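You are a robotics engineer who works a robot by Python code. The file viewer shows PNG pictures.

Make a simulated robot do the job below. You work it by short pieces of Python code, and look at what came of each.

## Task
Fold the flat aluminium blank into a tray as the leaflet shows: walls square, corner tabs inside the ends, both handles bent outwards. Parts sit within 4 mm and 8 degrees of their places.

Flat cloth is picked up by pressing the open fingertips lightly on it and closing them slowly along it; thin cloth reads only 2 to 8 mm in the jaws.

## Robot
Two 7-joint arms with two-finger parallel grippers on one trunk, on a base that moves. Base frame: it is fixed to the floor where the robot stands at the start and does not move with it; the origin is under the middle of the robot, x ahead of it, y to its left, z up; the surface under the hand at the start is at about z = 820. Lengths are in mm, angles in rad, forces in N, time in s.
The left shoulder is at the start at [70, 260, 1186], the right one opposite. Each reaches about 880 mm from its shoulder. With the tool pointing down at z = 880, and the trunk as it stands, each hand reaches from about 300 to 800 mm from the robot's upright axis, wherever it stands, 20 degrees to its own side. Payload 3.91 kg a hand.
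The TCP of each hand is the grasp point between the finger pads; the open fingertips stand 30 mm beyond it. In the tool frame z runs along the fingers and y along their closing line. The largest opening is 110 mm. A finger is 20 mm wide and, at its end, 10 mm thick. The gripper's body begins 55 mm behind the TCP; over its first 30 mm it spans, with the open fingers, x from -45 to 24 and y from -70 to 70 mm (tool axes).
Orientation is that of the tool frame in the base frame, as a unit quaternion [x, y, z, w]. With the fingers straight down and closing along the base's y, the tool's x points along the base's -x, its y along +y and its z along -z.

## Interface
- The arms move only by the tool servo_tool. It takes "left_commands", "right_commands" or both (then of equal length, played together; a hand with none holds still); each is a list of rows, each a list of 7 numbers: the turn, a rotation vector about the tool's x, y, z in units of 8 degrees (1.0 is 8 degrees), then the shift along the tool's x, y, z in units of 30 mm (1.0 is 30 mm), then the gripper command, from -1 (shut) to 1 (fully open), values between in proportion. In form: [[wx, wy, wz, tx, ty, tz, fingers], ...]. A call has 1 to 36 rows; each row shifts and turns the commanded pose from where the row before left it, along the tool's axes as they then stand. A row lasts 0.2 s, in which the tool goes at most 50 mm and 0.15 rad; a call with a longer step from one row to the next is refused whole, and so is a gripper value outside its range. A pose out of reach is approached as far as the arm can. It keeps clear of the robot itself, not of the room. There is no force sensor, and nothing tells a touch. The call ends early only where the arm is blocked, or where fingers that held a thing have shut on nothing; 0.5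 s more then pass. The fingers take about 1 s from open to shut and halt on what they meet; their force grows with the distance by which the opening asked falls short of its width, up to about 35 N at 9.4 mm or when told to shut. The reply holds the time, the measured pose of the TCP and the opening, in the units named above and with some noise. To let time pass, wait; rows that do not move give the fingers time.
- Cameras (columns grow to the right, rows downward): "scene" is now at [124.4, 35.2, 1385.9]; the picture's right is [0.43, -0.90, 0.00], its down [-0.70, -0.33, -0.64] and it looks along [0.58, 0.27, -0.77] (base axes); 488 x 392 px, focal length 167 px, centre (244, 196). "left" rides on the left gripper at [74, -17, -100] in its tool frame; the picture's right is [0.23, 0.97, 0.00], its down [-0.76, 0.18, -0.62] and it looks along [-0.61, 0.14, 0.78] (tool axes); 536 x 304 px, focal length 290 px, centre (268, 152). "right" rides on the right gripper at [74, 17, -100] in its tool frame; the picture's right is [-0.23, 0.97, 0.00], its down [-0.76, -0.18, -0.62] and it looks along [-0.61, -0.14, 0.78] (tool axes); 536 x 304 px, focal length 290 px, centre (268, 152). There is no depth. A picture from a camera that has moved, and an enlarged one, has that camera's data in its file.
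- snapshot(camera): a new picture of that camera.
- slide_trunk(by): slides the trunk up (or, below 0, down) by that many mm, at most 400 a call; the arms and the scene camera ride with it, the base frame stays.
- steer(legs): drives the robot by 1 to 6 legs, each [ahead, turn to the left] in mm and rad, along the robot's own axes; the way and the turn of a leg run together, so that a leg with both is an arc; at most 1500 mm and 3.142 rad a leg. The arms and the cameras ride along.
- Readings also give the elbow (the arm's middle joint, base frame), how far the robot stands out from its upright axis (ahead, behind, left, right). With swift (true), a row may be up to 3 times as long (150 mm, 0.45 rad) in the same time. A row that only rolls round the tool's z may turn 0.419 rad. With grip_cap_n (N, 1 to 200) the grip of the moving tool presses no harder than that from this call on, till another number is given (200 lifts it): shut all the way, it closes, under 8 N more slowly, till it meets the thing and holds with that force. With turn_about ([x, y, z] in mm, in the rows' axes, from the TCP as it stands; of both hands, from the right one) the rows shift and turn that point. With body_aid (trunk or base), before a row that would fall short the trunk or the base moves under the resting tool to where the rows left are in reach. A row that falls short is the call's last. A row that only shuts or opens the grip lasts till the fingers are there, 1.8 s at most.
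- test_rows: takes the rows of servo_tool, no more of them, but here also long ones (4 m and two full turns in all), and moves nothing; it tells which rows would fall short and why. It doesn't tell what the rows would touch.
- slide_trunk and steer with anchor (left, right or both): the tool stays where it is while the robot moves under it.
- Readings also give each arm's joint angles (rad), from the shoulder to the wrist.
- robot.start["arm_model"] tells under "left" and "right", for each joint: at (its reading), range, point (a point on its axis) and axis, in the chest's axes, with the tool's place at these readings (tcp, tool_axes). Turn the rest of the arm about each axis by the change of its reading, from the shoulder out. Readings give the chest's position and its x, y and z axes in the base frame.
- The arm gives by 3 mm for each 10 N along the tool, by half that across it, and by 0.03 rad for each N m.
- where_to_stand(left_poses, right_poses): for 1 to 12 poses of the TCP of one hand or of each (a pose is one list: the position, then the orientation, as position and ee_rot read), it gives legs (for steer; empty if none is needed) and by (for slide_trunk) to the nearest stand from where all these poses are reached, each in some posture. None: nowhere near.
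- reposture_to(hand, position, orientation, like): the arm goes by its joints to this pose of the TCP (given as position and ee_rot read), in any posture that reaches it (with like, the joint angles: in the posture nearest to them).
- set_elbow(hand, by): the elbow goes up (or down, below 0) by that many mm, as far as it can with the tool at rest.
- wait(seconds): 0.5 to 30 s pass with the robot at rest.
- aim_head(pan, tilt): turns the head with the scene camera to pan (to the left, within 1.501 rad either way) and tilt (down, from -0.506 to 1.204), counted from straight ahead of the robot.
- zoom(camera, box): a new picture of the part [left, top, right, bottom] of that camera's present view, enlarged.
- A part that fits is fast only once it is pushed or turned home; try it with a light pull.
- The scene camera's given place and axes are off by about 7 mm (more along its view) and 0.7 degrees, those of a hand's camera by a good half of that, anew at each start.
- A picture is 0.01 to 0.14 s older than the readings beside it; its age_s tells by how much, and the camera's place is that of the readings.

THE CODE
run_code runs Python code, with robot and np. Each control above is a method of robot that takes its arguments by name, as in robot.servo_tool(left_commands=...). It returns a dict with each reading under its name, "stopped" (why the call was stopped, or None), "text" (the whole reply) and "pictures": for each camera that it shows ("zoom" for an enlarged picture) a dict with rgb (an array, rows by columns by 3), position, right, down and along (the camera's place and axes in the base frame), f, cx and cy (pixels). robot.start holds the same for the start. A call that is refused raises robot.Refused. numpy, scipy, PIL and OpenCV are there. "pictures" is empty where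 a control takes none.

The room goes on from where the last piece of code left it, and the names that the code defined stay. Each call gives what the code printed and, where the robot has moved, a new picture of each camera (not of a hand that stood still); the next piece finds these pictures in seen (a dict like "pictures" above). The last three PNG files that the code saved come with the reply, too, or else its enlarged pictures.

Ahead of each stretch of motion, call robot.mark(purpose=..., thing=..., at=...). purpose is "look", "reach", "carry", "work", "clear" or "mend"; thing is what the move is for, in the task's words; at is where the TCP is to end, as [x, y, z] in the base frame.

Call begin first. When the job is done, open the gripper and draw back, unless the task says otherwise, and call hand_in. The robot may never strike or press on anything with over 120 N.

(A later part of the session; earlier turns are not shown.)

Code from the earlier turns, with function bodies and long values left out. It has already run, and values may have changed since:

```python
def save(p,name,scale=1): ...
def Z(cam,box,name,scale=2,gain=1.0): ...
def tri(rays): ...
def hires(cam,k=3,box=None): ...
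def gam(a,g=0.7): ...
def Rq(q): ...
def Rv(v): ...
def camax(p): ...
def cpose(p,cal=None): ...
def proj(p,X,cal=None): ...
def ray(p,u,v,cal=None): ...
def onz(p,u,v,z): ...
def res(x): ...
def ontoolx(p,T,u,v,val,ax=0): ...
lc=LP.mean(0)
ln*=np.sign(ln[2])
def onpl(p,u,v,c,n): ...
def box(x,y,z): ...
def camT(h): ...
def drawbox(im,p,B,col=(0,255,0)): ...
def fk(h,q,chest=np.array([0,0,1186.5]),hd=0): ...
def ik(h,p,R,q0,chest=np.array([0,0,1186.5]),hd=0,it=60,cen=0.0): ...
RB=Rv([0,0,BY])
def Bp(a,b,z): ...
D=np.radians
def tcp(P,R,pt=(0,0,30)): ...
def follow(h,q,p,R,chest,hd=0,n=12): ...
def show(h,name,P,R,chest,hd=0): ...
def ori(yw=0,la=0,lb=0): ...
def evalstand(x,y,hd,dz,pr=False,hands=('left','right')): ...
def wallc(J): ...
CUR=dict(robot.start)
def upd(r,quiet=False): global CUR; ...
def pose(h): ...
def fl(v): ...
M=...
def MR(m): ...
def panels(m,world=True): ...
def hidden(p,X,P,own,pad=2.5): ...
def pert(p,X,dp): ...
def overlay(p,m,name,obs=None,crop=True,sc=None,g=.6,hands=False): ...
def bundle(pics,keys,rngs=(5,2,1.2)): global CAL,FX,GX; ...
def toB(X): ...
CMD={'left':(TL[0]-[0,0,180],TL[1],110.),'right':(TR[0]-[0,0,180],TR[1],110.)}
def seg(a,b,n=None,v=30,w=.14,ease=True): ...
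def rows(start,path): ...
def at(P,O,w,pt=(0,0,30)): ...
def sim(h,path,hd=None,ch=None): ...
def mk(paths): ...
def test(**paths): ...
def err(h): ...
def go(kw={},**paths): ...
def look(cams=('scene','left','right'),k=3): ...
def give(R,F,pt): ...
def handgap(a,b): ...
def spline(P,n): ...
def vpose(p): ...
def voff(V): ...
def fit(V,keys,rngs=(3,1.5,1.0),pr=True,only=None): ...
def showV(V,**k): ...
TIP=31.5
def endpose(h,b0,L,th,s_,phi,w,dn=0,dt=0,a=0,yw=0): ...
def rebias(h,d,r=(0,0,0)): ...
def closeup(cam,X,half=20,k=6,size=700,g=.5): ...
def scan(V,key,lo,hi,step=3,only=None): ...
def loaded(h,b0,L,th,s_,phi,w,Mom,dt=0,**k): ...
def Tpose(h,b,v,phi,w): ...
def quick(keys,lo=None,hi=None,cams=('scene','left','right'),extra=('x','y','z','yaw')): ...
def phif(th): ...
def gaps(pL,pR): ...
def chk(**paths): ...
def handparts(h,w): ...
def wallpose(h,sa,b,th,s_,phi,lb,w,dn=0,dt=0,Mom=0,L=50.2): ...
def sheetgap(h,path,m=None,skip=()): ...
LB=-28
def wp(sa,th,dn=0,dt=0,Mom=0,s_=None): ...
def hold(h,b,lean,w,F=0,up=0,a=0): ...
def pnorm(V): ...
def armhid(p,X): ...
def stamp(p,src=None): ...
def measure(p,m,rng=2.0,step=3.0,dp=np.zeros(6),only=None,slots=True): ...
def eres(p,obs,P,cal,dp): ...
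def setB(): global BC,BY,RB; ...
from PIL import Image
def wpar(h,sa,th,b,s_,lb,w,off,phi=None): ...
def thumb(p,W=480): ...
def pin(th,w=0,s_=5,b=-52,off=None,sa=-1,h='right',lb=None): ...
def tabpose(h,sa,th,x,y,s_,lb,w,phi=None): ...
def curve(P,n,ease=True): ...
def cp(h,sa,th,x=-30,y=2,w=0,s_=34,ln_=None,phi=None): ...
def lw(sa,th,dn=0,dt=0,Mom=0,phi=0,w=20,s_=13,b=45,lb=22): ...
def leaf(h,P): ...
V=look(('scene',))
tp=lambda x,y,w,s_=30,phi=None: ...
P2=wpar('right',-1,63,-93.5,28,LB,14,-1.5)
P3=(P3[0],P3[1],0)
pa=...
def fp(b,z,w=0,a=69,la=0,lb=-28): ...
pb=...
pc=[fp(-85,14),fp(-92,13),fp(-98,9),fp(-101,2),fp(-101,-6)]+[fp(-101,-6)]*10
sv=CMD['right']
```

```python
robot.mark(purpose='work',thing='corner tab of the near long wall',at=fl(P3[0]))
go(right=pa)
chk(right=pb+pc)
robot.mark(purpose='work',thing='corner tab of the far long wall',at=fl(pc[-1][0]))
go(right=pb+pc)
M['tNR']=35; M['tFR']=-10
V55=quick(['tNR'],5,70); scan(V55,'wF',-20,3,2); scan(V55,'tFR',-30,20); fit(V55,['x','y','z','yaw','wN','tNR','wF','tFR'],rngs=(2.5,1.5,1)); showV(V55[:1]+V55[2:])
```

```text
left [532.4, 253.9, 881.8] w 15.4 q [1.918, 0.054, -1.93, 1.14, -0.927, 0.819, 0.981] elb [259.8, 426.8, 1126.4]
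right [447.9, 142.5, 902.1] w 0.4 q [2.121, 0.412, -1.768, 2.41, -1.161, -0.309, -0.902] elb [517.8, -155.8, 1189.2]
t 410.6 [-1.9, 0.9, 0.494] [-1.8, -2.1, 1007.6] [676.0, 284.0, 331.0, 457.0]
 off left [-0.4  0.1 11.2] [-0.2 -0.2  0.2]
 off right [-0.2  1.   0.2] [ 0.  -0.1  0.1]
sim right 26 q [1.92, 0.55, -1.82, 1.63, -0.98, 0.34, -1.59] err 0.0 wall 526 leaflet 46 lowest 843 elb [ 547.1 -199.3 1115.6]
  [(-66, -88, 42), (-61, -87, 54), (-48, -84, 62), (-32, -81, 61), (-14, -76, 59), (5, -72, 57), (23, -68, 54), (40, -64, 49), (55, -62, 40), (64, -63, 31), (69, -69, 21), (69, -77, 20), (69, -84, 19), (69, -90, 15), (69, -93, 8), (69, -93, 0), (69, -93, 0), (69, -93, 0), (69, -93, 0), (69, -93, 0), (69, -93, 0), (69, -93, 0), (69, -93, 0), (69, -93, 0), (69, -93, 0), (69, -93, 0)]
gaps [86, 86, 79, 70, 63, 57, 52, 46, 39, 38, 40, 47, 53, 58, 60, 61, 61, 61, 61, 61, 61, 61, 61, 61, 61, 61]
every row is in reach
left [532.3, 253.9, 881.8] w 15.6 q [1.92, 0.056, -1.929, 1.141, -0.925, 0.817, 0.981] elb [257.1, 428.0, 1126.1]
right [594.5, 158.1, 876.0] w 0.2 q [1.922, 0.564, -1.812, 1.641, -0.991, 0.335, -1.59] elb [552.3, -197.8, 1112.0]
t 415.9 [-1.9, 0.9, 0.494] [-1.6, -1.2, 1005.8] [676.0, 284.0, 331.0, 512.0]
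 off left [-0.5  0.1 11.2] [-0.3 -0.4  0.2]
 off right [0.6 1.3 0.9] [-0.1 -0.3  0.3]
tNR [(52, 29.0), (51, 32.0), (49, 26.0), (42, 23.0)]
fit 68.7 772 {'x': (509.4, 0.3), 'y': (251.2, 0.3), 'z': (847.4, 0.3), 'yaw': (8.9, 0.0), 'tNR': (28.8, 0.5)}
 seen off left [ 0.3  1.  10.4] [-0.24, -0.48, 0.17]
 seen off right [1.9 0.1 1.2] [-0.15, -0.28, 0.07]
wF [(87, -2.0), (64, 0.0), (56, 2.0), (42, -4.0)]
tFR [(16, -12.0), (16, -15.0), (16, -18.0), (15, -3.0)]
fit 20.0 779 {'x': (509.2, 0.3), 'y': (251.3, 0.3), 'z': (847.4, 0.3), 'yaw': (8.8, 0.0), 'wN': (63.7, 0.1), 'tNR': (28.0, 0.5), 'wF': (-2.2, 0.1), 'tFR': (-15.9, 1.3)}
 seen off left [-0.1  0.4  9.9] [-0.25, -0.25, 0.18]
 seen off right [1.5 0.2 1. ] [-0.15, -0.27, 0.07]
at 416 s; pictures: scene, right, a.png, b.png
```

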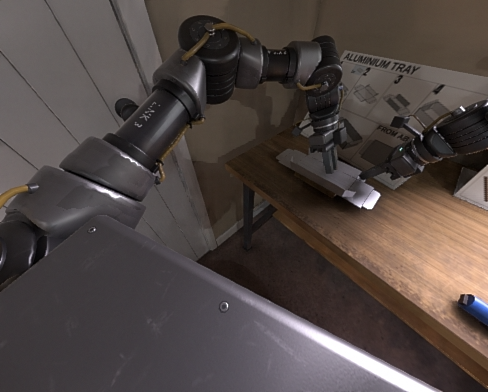

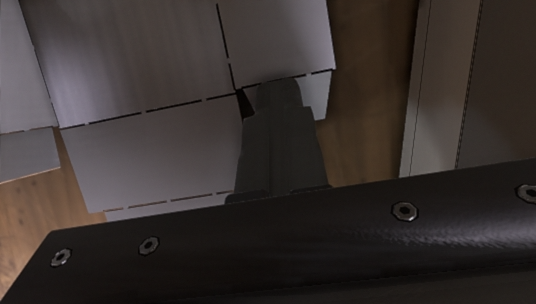

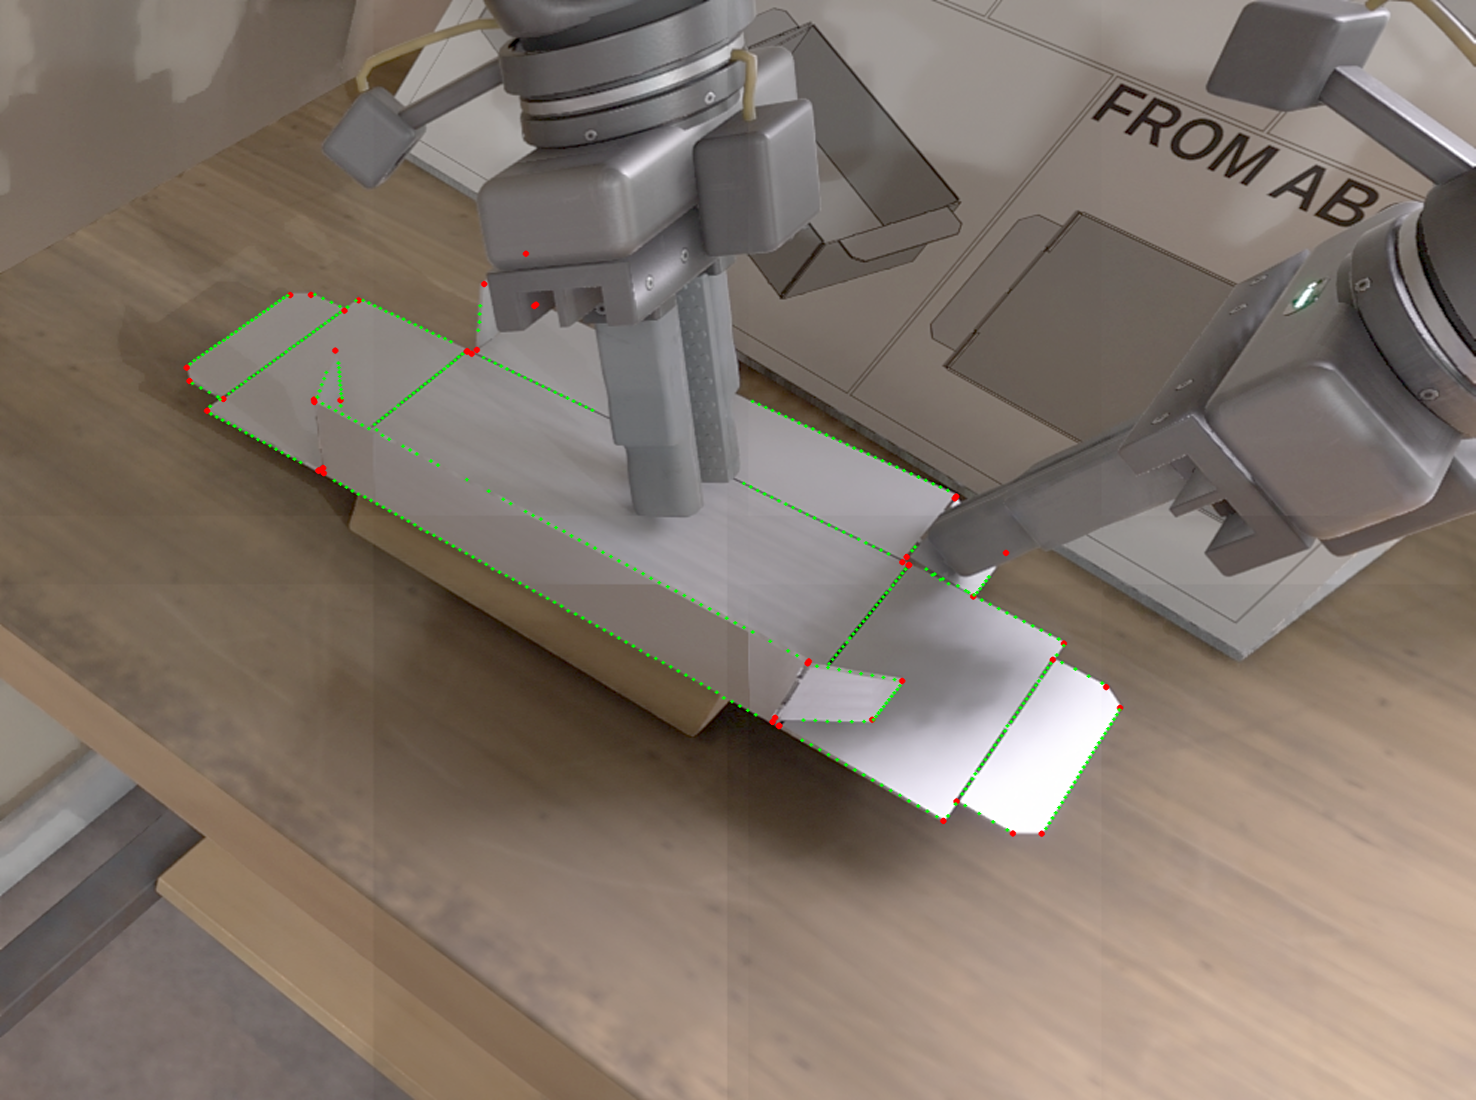

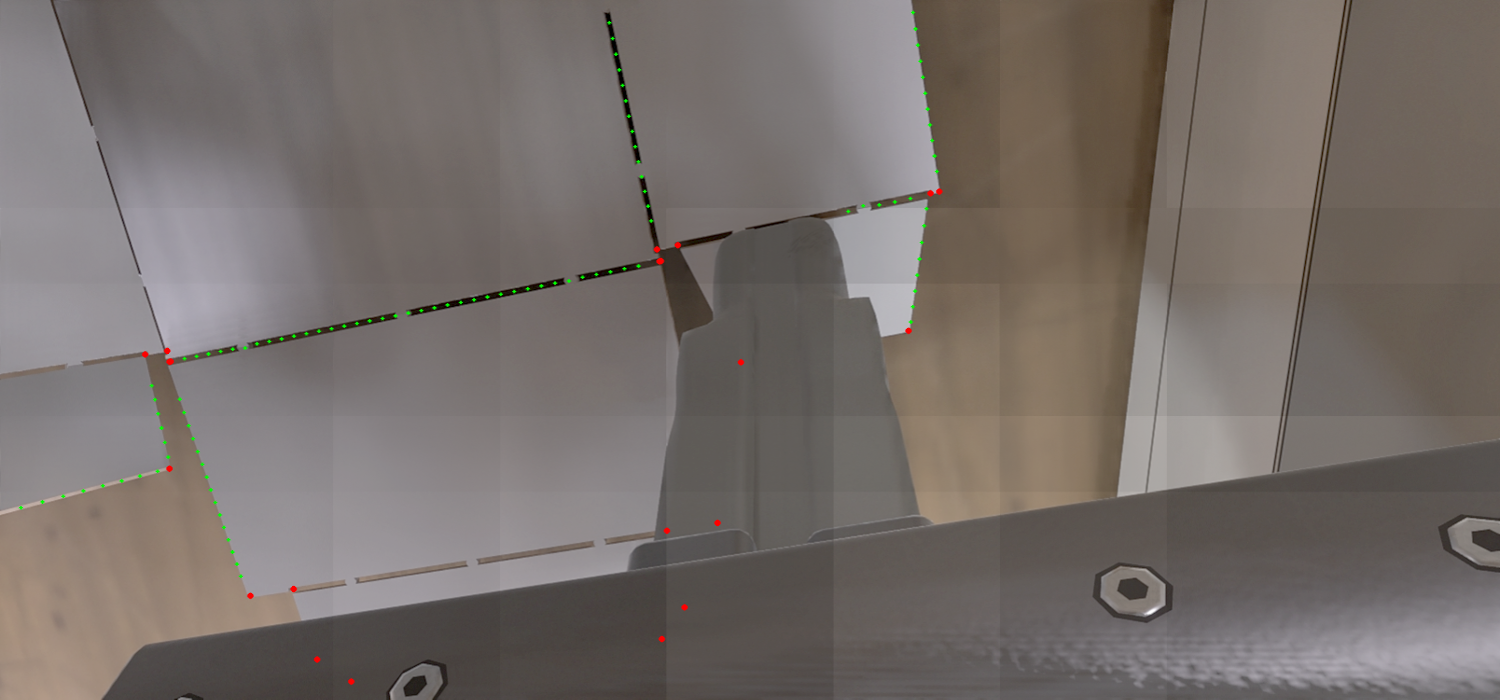

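```python
M['wF']=-1.5; M['tFR']=15
def fw(th,dn=0,dt=0,Mom=0,s_=13,phi=24,lb=-21,w=46,b=-46): return wallpose('right',1,b,th,s_,phi,lb,w,dn,dt,Mom)
reach=curve([CMD['right'],fp(-98,14,14,72,3,-27),fw(-1,-6,s_=-14,phi=15,w=42,b=-68,lb=-23),fw(-1,-6,s_=0,phi=22,b=-50),fw(-1,-4,s_=12)],9)
ths=[0,5,12,20,29,39,49,59,68,76,82,86]
work=[fw(t,dn=np.interp(t,[0,30,60],[1.5,1.5,0]),dt=1,Mom=min(450,130+7*t),phi=np.interp(t,[20,86],[24,8]),lb=np.interp(t,[20,86],[-21,-27]),w=np.interp(t,[20,70],[46,30])) for t in ths]
chk(right=reach+work); print(sheetgap('right',reach)); print(sheetgap('right',work,[dict(M,wF=t) for t in ths],skip=('tipp','finp')))
```

```text
sim right 21 q [1.91, 0.4, -1.66, 1.47, -1.15, 0.48, -1.53] err 0.0 wall 457 leaflet 17 lowest 830 elb [ 539.5 -140.9 1124.5]
  [(70, -92, 10), (72, -91, 19), (75, -86, 20), (83, -77, 20), (90, -65, 20), (90, -54, 19), (88, -44, 13), (85, -39, 6), (80, -37, -1), (75, -37, 3), (74, -37, 8), (73, -37, 14), (71, -37, 21), (69, -38, 27), (66, -38, 32), (61, -38, 37), (56, -38, 40), (51, -38, 43), (44, -38, 44), (39, -38, 44), (36, -38, 44)]
gaps [59, 58, 55, 48, 40, 33, 23, 17, 11, 7, 9, 11, 14, 16, 17, 18, 19, 20, 21, 20, 19]
every row is in reach
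['1 tipm/tFR', '11 tipm/tFR', '12 tipp/tFR', '14 tipp/tFR', '16 tipp/wF', '15 tipp/wF', '8 tipp/wF', '6 tipp/wF', '4 tipp/wF']
['9 tipm/wF', '14 tipm/wF', '20 tipm/wF', '26 tipm/wF', '29 tipm/wF', '30 tipm/wF', '31 tipm/wF', '30 tipm/wF', '30 tipm/wF', '31 tipm/wF', '32 tipm/wF', '31 tipm/wF']
at 416 s; pictures: scene
```

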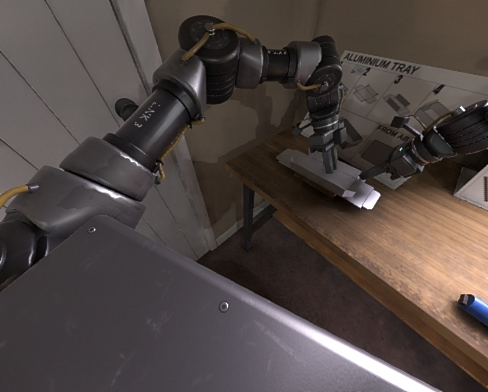

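```python
def fw(th,dn=0,dt=0,Mom=0,s_=13,phi=24,lb=-21,w=44,b=-53): return wallpose('right',1,b,th,s_,phi,lb,w,dn,dt,Mom)
reach=curve([CMD['right'],fp(-98,14,14,72,3,-27),fw(-1,-6,s_=-14,phi=15,w=42,b=-72,lb=-23),fw(-1,-6,s_=0,phi=22,b=-57),fw(-1,-4,s_=12)],9)
work=[fw(t,dn=np.interp(t,[0,30,60],[1.5,1.5,0]),dt=1,Mom=min(450,130+7*t),phi=np.interp(t,[20,86],[24,8]),lb=np.interp(t,[20,86],[-21,-27]),w=np.interp(t,[20,70],[44,44])) for t in ths]
assert chk(right=reach+work)>11
robot.mark(purpose='reach',thing='far long wall',at=fl(reach[-1][0]))
go(right=reach)
V56=quick(['wF']); scan(V56,'tFR',-10,50); fit(V56,['tFR'],pr=False); print(M['tFR']); showV(V56[:2])
```

```text
sim right 21 q [1.92, 0.43, -1.65, 1.52, -1.16, 0.47, -1.51] err 0.0 wall 464 leaflet 15 lowest 830 elb [ 540.9 -150.3 1124.4]
  [(70, -92, 10), (71, -91, 19), (75, -87, 20), (83, -79, 20), (89, -69, 20), (90, -59, 19), (88, -51, 12), (85, -46, 5), (81, -44, -1), (76, -44, 3), (75, -44, 7), (74, -44, 13), (72, -44, 20), (69, -45, 27), (64, -45, 33), (58, -45, 38), (51, -45, 42), (44, -45, 44), (38, -45, 45), (32, -45, 45), (29, -45, 45)]
gaps [59, 58, 55, 49, 43, 36, 27, 21, 15, 13, 15, 17, 20, 22, 24, 26, 27, 29, 28, 26, 26]
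every row is in reach
left [532.3, 253.8, 881.8] w 15.6 q [1.92, 0.056, -1.927, 1.141, -0.925, 0.815, 0.983] elb [257.1, 428.0, 1126.1]
right [609.7, 212.8, 874.0] w 42.5 q [1.901, 0.122, -2.135, 0.846, -1.148, 1.112, -1.843] elb [513.7, -35.5, 1115.1]
t 418.1 [-1.9, 0.9, 0.494] [-1.5, -1.2, 1005.8] [742.0, 284.0, 332.0, 364.0]
 off left [-0.5  0.  11.2] [-0.2 -0.3  0.1]
 off right [0.8 0.9 1.1] [ 0.2 -0.4  0.1]
fit 28.9 816 {'x': (508.5, 0.3), 'y': (251.2, 0.3), 'z': (847.8, 0.3), 'yaw': (8.8, 0.0), 'wF': (-2.0, 0.1)}
 seen off left [-0.6  0.2 10.2] [-0.26, -0.16, 0.16]
 seen off right [1.6 1.  1.2] [0.02, -0.26, 0.03]
tFR [(26, 11.0), (26, 8.0), (25, 14.0), (23, 17.0)]
10.034334413976921
at 418 s; pictures: scene, right, a.png, b.png
```

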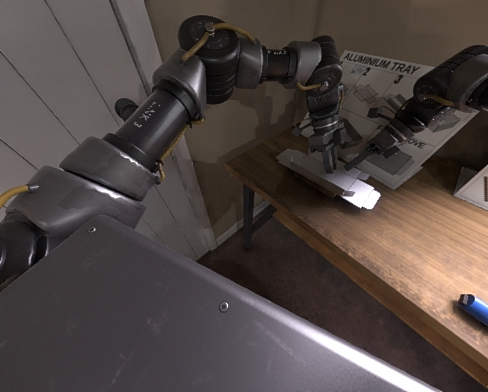

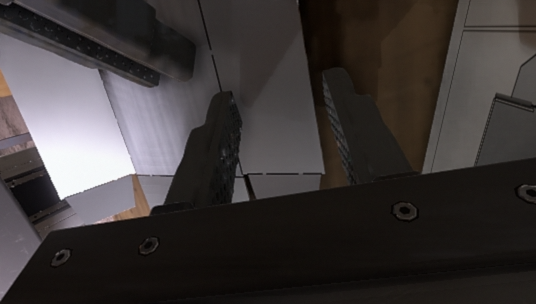

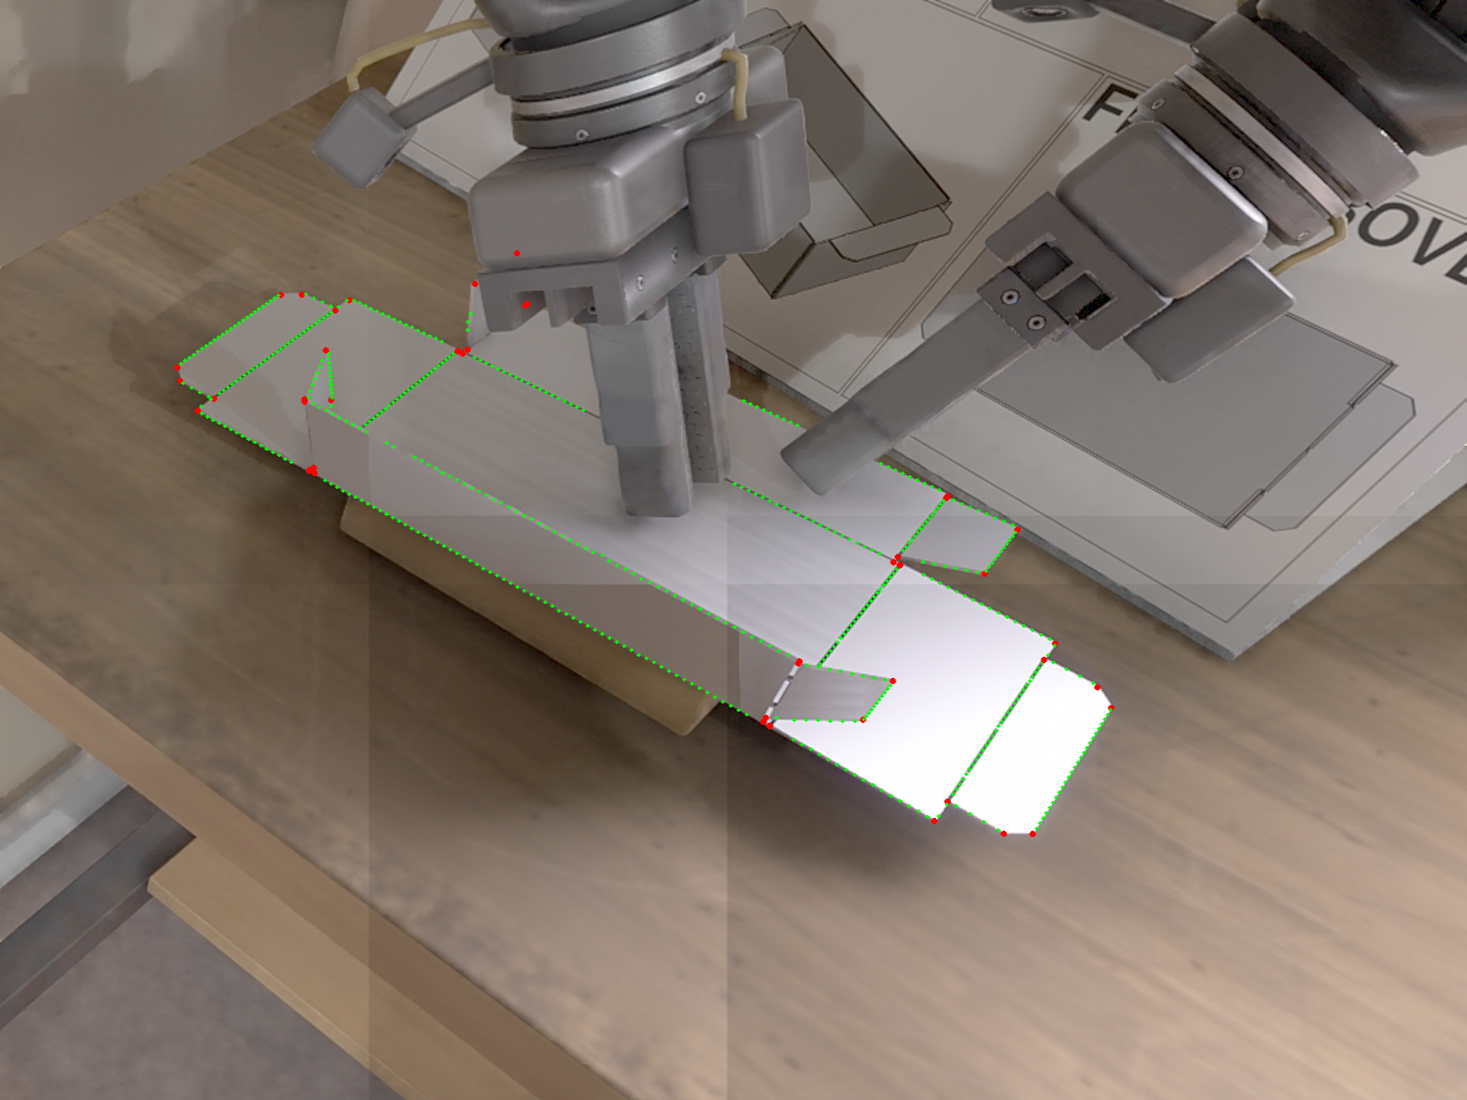

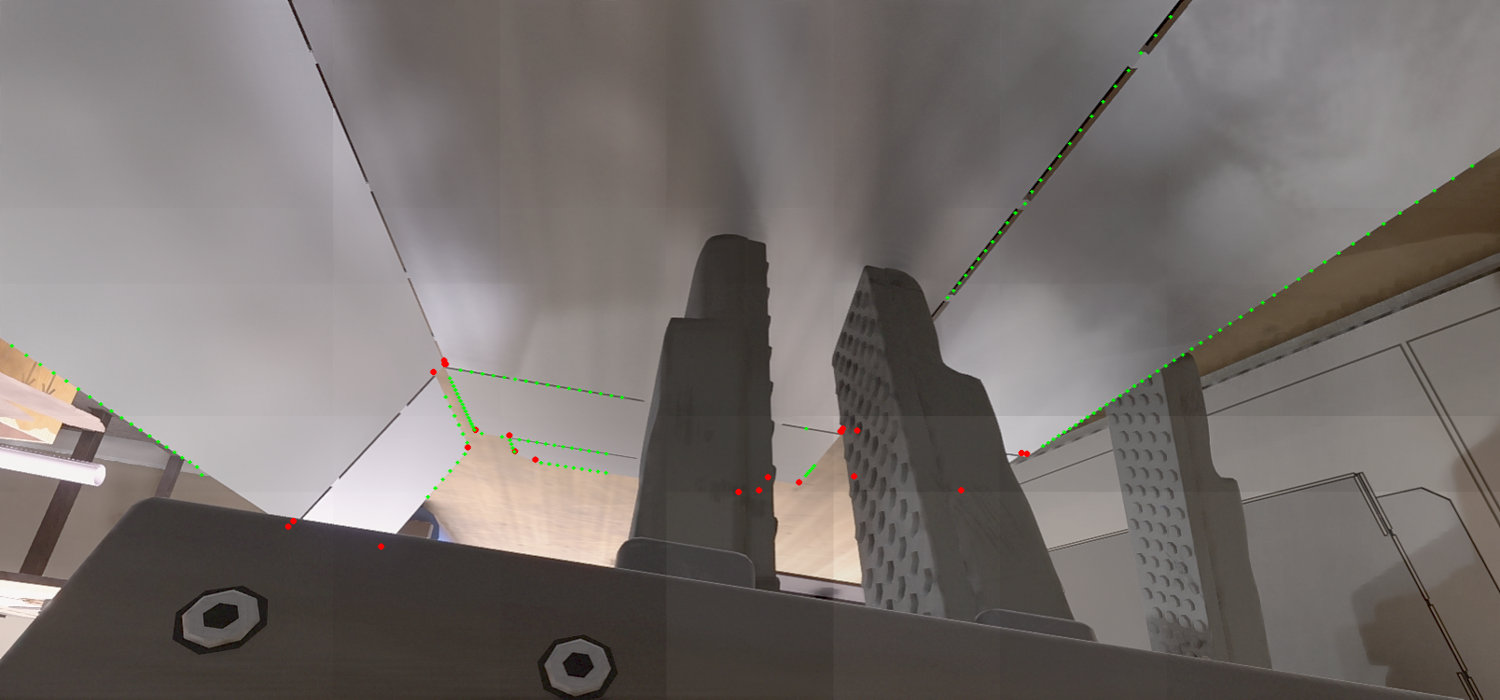

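```python
work=[fw(t,dn=np.interp(t,[0,30,60],[3,2.5,0]),dt=1.5,Mom=min(450,130+7*t),phi=np.interp(t,[20,86],[24,8]),lb=np.interp(t,[20,86],[-21,-27]),s_=14) for t in ths]
work+=[work[-1]]*6
assert chk(right=work)>10
robot.mark(purpose='work',thing='far long wall',at=fl(work[-1][0]))
go(right=work)
M['wF']=85
V57=quick(['wF'],60,95); showV(V57[:1])
```

```text
sim right 18 q [1.92, 0.43, -1.67, 1.53, -1.14, 0.48, -1.5] err 0.0 wall 467 leaflet 23 lowest 834 elb [ 540.4 -151.2 1126.6]
  [(74, -44, 3), (74, -44, 7), (73, -44, 13), (71, -44, 20), (67, -45, 27), (63, -45, 33), (57, -45, 38), (51, -45, 41), (44, -45, 43), (37, -45, 44), (31, -45, 45), (28, -45, 44), (28, -45, 44), (28, -45, 44), (28, -45, 44), (28, -45, 44), (28, -45, 44), (28, -45, 44)]
gaps [12, 14, 16, 19, 21, 23, 25, 27, 29, 28, 26, 25, 25, 25, 25, 25, 25, 25]
every row is in reach
left [532.1, 253.5, 881.8] w 15.6 q [1.92, 0.054, -1.929, 1.141, -0.925, 0.82, 0.979] elb [255.5, 426.5, 1126.7]
right [552.5, 199.4, 920.9] w 43.6 q [1.937, 0.443, -1.691, 1.546, -1.105, 0.475, -1.484] elb [543.9, -155.8, 1130.4]
t 421.7 [-1.9, 0.9, 0.494] [-1.3, -1.1, 1005.8] [676.0, 284.0, 331.0, 466.0]
 off left [-0.8 -0.2 11.2] [-0.3 -0.1 -0.2]
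 off right [ 2.3 -0.1  1.5] [ 0.6 -0.5 -0.1]
wF [(47, 87.0), (44, 84.0), (34, 81.0), (20, 93.0)]
fit 23.6 682 {'x': (508.6, 0.3), 'y': (251.0, 0.3), 'z': (847.7, 0.3), 'yaw': (8.6, 0.0), 'wF': (83.8, 0.3)}
 seen off left [-0.6  0.2 10.3] [-0.32, -0.16, -0.01]
 seen off right [ 3.5 -0.5  1.5] [0.63, -0.54, -0.27]
at 422 s; pictures: scene, right, a.png
```

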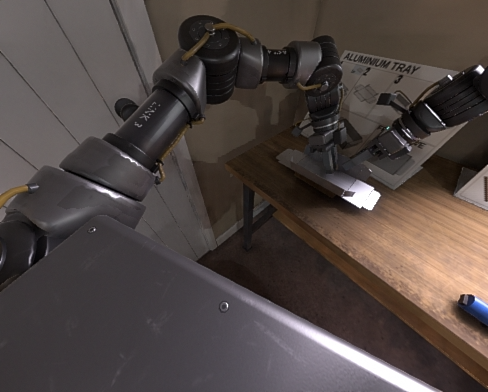

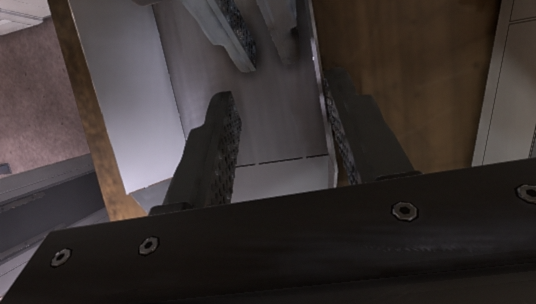

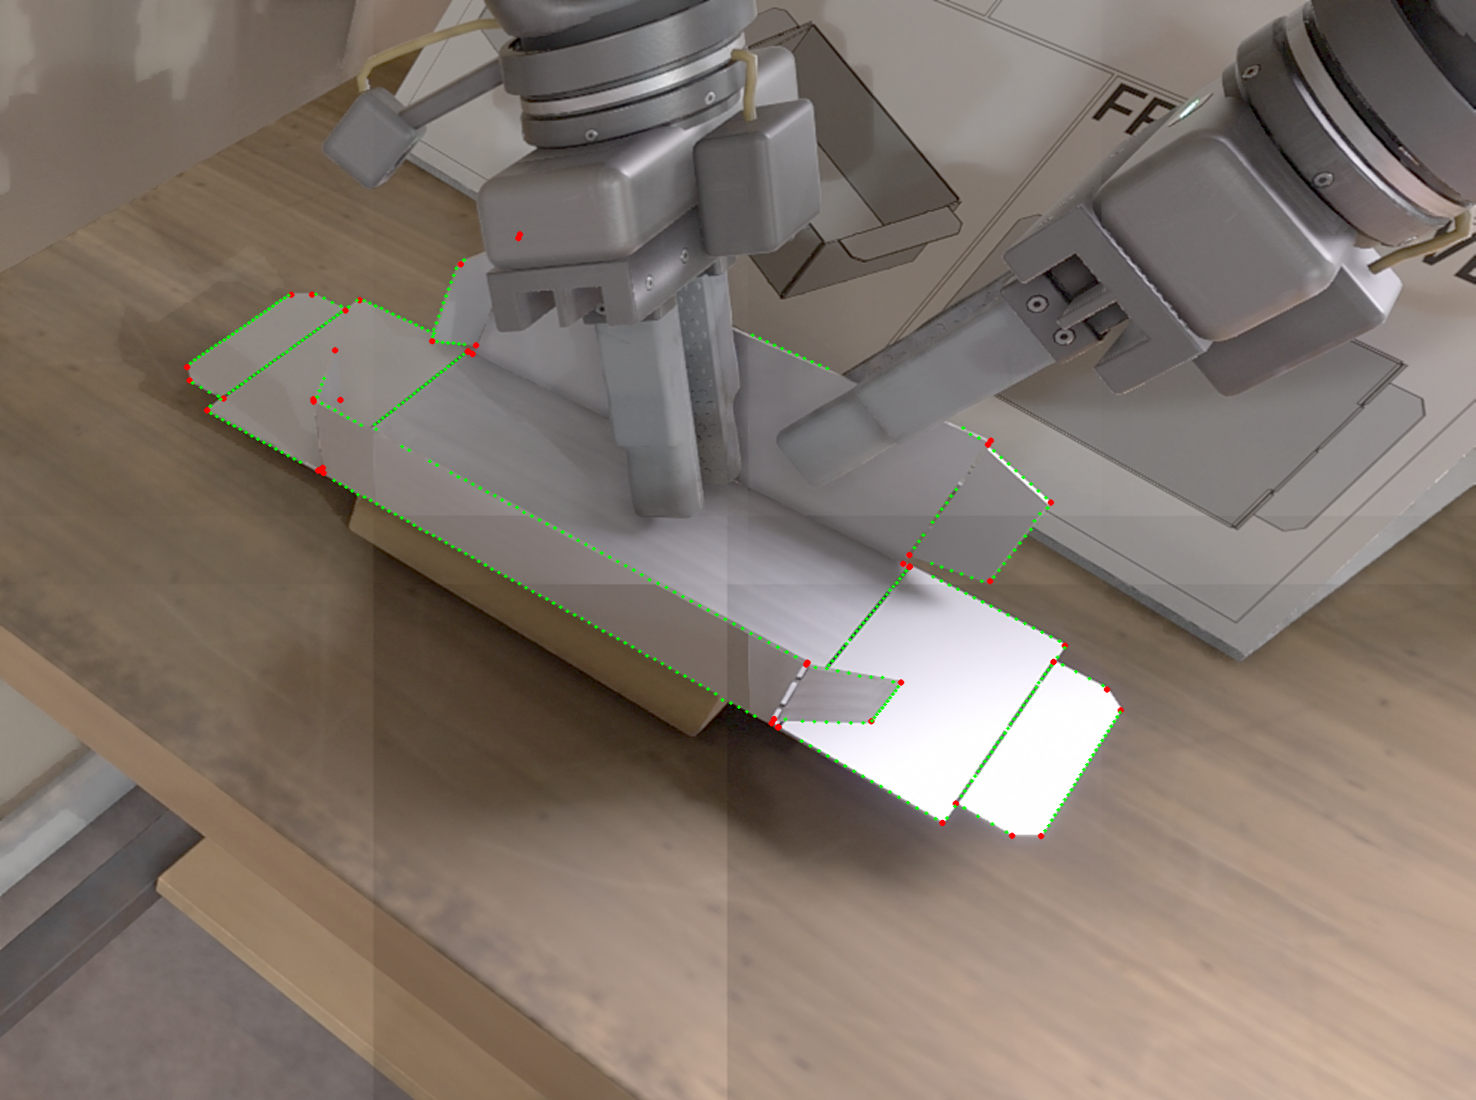

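```python
M['x'],M['y'],M['yaw']=508.8,251.2,8.7; setB()
relR=[CMD['right']]*8+[fw(t,dt=1,Mom=m,phi=7,lb=-27,s_=s,w=40) for t,m,s in ((79,380,14),(69,280,13),(57,160,11),(46,50,8),(38,0,2))]
up=fw(40,dn=-2,phi=5,lb=-28,s_=-14,w=34)
H0=hold('right',6,-30,16,0,up=2,a=-24); H1=hold('right',6,-30,16,40,a=-24)
toR=curve([relR[-1],up,hold('right',-42,-29,22,up=46,a=35),hold('right',-15,-30,16,up=32,a=-12),hold('right',3,-30,16,up=13,a=-24),H0],11)+seg(H0,H1,3)
def tl(x,y,w,s_,th=72,lb=8,sa=-1,phi=None): return tabpose('left',sa,th,x,y,s_,lb,w,phi)
toL=curve([CMD['left'],hold('left',-5,29,16,up=10,a=23),at((5,25,48),(-90,-6,21),22,(10,0,TIP)),tl(-40,24,26,62,lb=12,phi=14),tl(-34,16,26,52),tl(-31,15,26,38)],12); toL+=[toL[-1]]*2
pL=[CMD['left']]*len(relR)+toL; pR=relR+toR
chk(left=pL,right=pR); m2=dict(M,wF=42)
print(sheetgap('left',toL,m2)); print(sheetgap('right',toR,m2))
```

```text
sim left 27 q [2.15, 0.32, -1.87, 1.89, -1.05, 0.23, 1.28] err 0.0 wall 60 leaflet 104 lowest 839 elb [ 169.8  489.5 1199.8]
  [(24, -16, -4), (24, -16, -4), (24, -16, -4), (24, -16, -4), (24, -16, -4), (24, -16, -4), (24, -16, -4), (24, -16, -4), (24, -16, -4), (24, -16, -4), (24, -16, -4), (24, -16, -4), (24, -16, -4), (24, -15, 6), (23, -12, 18), (20, -6, 31), (13, 5, 44), (5, 16, 53), (-7, 25, 56), (-24, 34, 59), (-41, 42, 60), (-54, 50, 61), (-62, 56, 58), (-63, 60, 45), (-60, 62, 36), (-60, 62, 36), (-60, 62, 36)]
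sim right 27 q [1.85, 0.35, -1.67, 1.77, -1.0, 0.13, -1.28] err 0.0 wall 459 leaflet 66 lowest 839 elb [ 541.8 -118.2 1103.9]
  [(29, -44, 44), (29, -44, 44), (29, -44, 44), (29, -44, 44), (29, -44, 44), (29, -44, 44), (29, -44, 44), (29, -44, 44), (37, -45, 43), (46, -45, 42), (56, -45, 39), (64, -45, 36), (70, -45, 37), (75, -45, 49), (74, -44, 52), (62, -41, 52), (43, -36, 53), (26, -31, 52), (10, -23, 49), (-4, -14, 43), (-14, -6, 37), (-21, 5, 28), (-24, 11, 19), (-24, 14, 9), (-24, 14, 5), (-24, 14, 0), (-24, 15, -4)]
gaps [30, 30, 30, 30, 30, 30, 30, 30, 32, 33, 31, 29, 29, 32, 29, 25, 24, 28, 30, 33, 36, 31, 28, 31, 31, 30, 29]
every row is in reach
['2 tipm/base', '13 tipp/base', '26 tipm/base', '39 tipm/base', '47 tipm/base', '42 tipm/wN', '27 tipm/wN', '13 tipm/wN', '10 tipm/wN', '8 tipm/wN', '4 tipm/wN', '4 tipm/wN', '4 tipm/wN', '4 tipm/wN']
['10 tipp/wF', '13 tipp/wF', '13 tipp/wF', '26 tipp/wF', '37 tipp/wF', '44 tipm/base', '39 tipm/base', '31 tipm/wN', '20 tipm/wN', '13 tipm/wN', '4 tipm/base', '1 tipm/base', '0 tipp/base', '0 tipp/base']
at 422 s; pictures: scene
```

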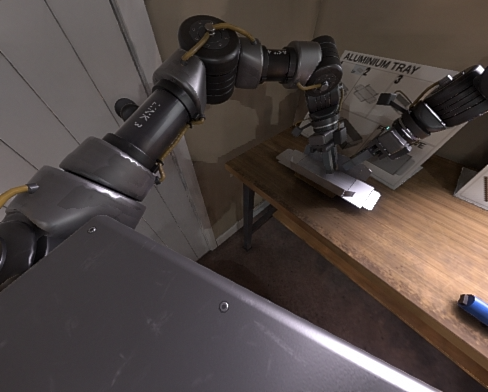

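```python
robot.mark(purpose='reach',thing='tray floor and left corner tab of the near long wall',at=fl(toL[-1][0]))
go(left=pL,right=pR)
M['wF']=40
V58=quick(['wF'],25,55); fit(V58,['x','y','z','yaw','wN','wF','tNL','tFL'],rngs=(2,1)); showV(V58)
```

```text
left [428.3, 303.9, 913.3] w 24.6 q [2.147, 0.309, -1.871, 1.88, -1.047, 0.241, 1.276] elb [170.6, 489.6, 1199.8]
right [488.2, 247.4, 882.7] w 17.9 q [1.855, 0.363, -1.644, 1.775, -1.016, 0.133, -1.279] elb [543.5, -121.2, 1106.1]
t 428.2 [-1.9, 0.9, 0.494] [-1.3, -1.7, 1006.7] [596.0, 284.0, 412.0, 426.0]
 off left [-2.6 -2.   0.8] [0.1 0.3 0. ]
 off right [ 3.1 -0.2 11.9] [ 0.8 -0.3 -0.3]
wF [(77, 40.0), (76, 43.0), (42, 46.0), (40, 49.0)]
fit 30.1 538 {'x': (508.4, 0.3), 'y': (251.1, 0.3), 'z': (847.9, 0.3), 'yaw': (8.6, 0.1), 'wF': (43.1, 0.5)}
 seen off left [-1.3 -1.2 -0.4] [0.16, 0.5, 0.04]
 seen off right [ 1.8 -1.  10.7] [0.73, -0.29, -0.31]
fit 24.3 542 {'x': (508.5, 0.3), 'y': (251.1, 0.3), 'z': (847.9, 0.3), 'yaw': (8.5, 0.1), 'wN': (63.7, 0.1), 'wF': (43.3, 0.5), 'tNL': (68.6, 0.9), 'tFL': (67.5, 0.5)}
 seen off left [-1.3 -1.  -0.3] [0.13, 0.51, 0.1]
 seen off right [ 1.9 -1.  10.6] [0.73, -0.29, -0.31]
at 428 s; pictures: scene, right, left, a.png, b.png, c.png
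```

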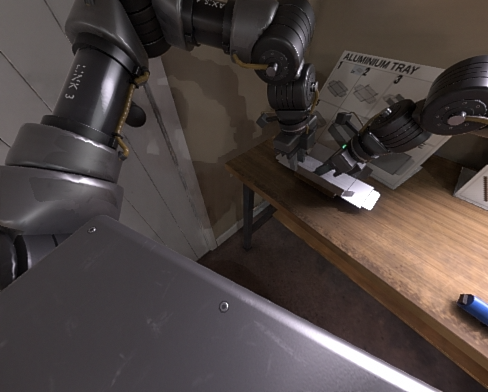

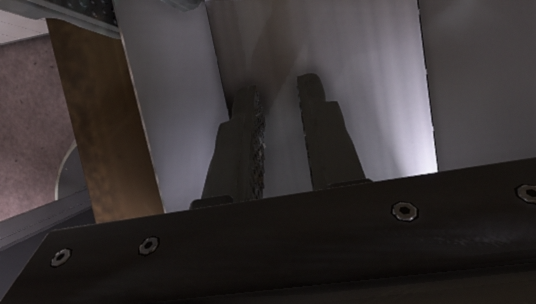

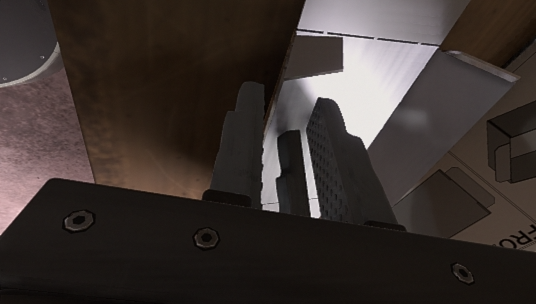

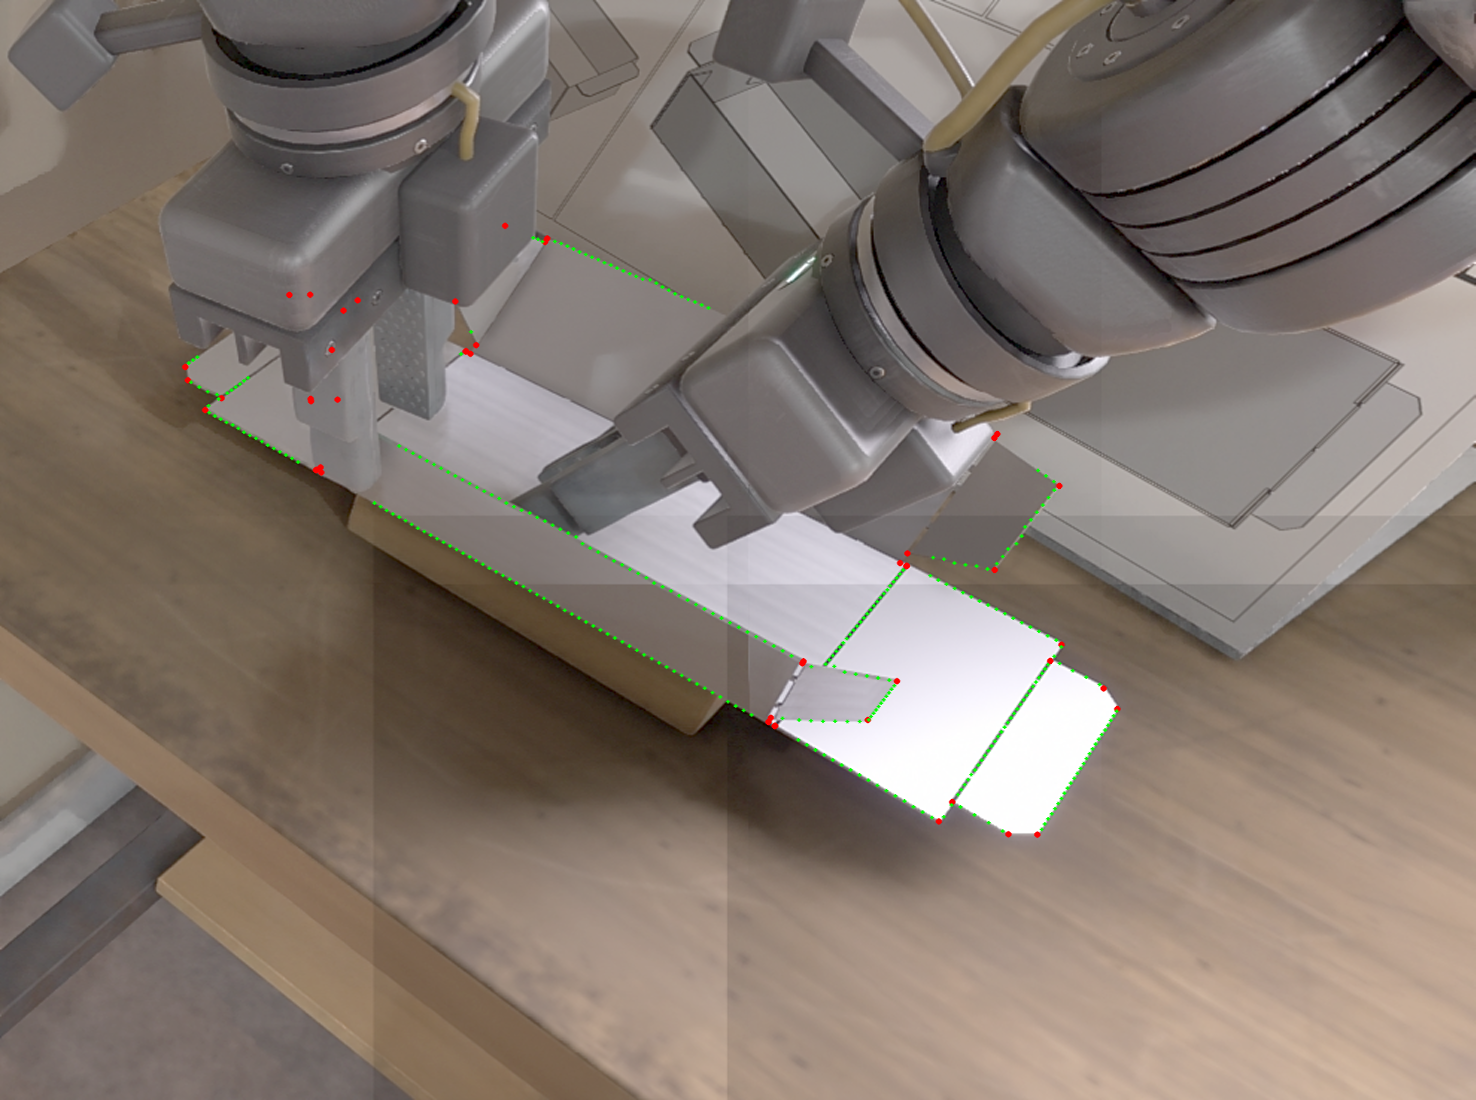

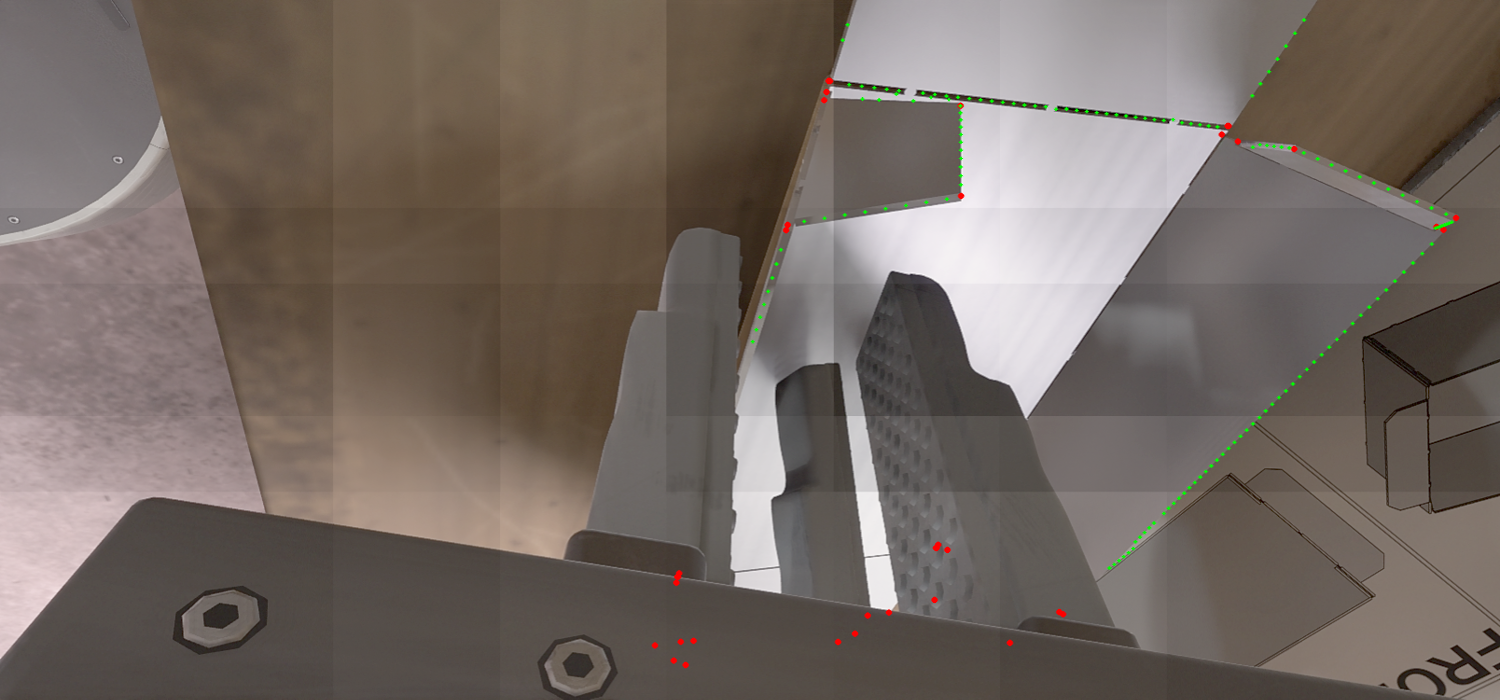

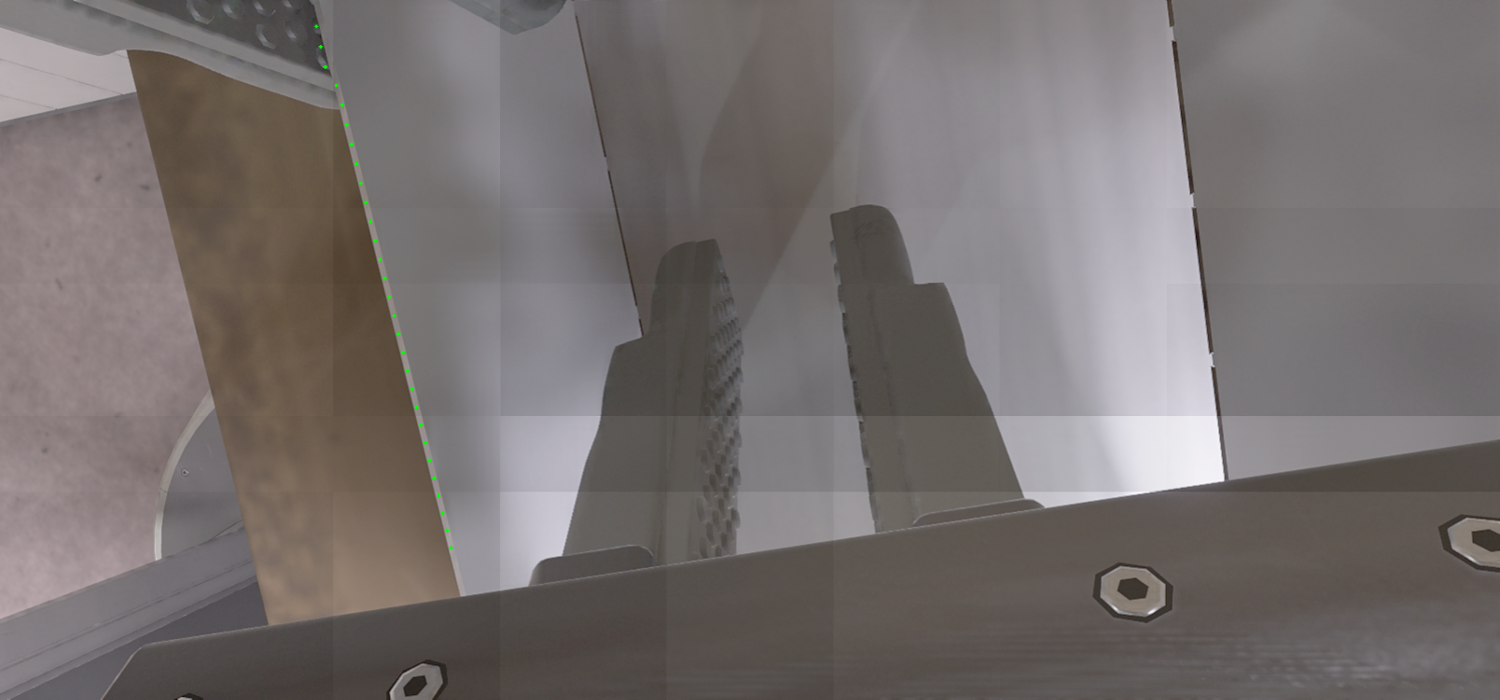

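```python
rebias('left',[-1.6,-1.3,0])
T2=tl(-3,12,15,34); T3=tl(-3,.5,0,34)
pa=curve([CMD['left'],tl(-20,13,17,36),T2],5)+seg(T2,T3,3,ease=False)+[T3]*10
def fc(x,y,th,s_=16,w=0,la=-5,lb=20):
    e=np.array([np.cos(D(th)),np.sin(D(th))]); tg=np.array([-e[1],e[0]]); T=s_*e+y*tg
    return at((50+T[0],83+x,T[1]-1.2),(-90,la,lb),w,(10,8,TIP))
pb=curve([T3,tl(-2,12,18,48),at((-42,92,62),(-90,-15,10),18,(10,0,TIP)),at((15,74,48),(-90,-9,16),2,(10,0,TIP)),fc(-10,16,43,19),fc(-4,14,43)],10)
pc=[fc(4,14,43),fc(11,12,42),fc(16,7,39),fc(18,1,36),fc(18,-3,35)]+[fc(18,-3,35)]*8
chk(left=pa); sv=CMD['left']; CMD['left']=T3; sim('left',pb+pc); print(sheetgap('left',pb,dict(M,tNL=28))); print(gaps(pb+pc,[CMD['right']])); CMD['left']=sv
```

```text
sim left 18 q [2.14, 0.38, -1.9, 1.89, -1.04, 0.23, 1.21] err 0.1 wall 41 leaflet 212 lowest 874 elb [ 156.2  507.1 1194.3]
  [(-59, 65, 35), (-57, 72, 35), (-56, 79, 34), (-56, 85, 33), (-56, 90, 33), (-58, 90, 32), (-59, 90, 32), (-61, 90, 31), (-61, 90, 31), (-61, 90, 31), (-61, 90, 31), (-61, 90, 31), (-61, 90, 31), (-61, 90, 31), (-61, 90, 31), (-61, 90, 31), (-61, 90, 31), (-61, 90, 31)]
gaps [36, 40, 46, 52, 57, 57, 58, 58, 58, 58, 58, 58, 58, 58, 58, 58, 58, 58]
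every row is in reach
sim left 23 q [1.98, 0.07, -2.11, 0.99, -1.0, 0.85, 0.76] err 0.1 wall 41 leaflet 114 lowest 853 elb [ 248.9  428.8 1142.3]
['0 tipm/wN', '6 tipm/wN', '15 tipm/tNL', '24 tipm/tNL', '40 tipm/tNL', '43 tipp/tFL', '32 tipp/tFL', '22 tipp/tFL', '16 tipp/tFL', '7 tipp/tFL']
[53, 46, 37, 27, 17, 17, 18, 24, 30, 39, 46, 54, 60, 65, 66, 66, 66, 66, 66, 66, 66, 66, 66]
at 428 s; pictures: scene
```

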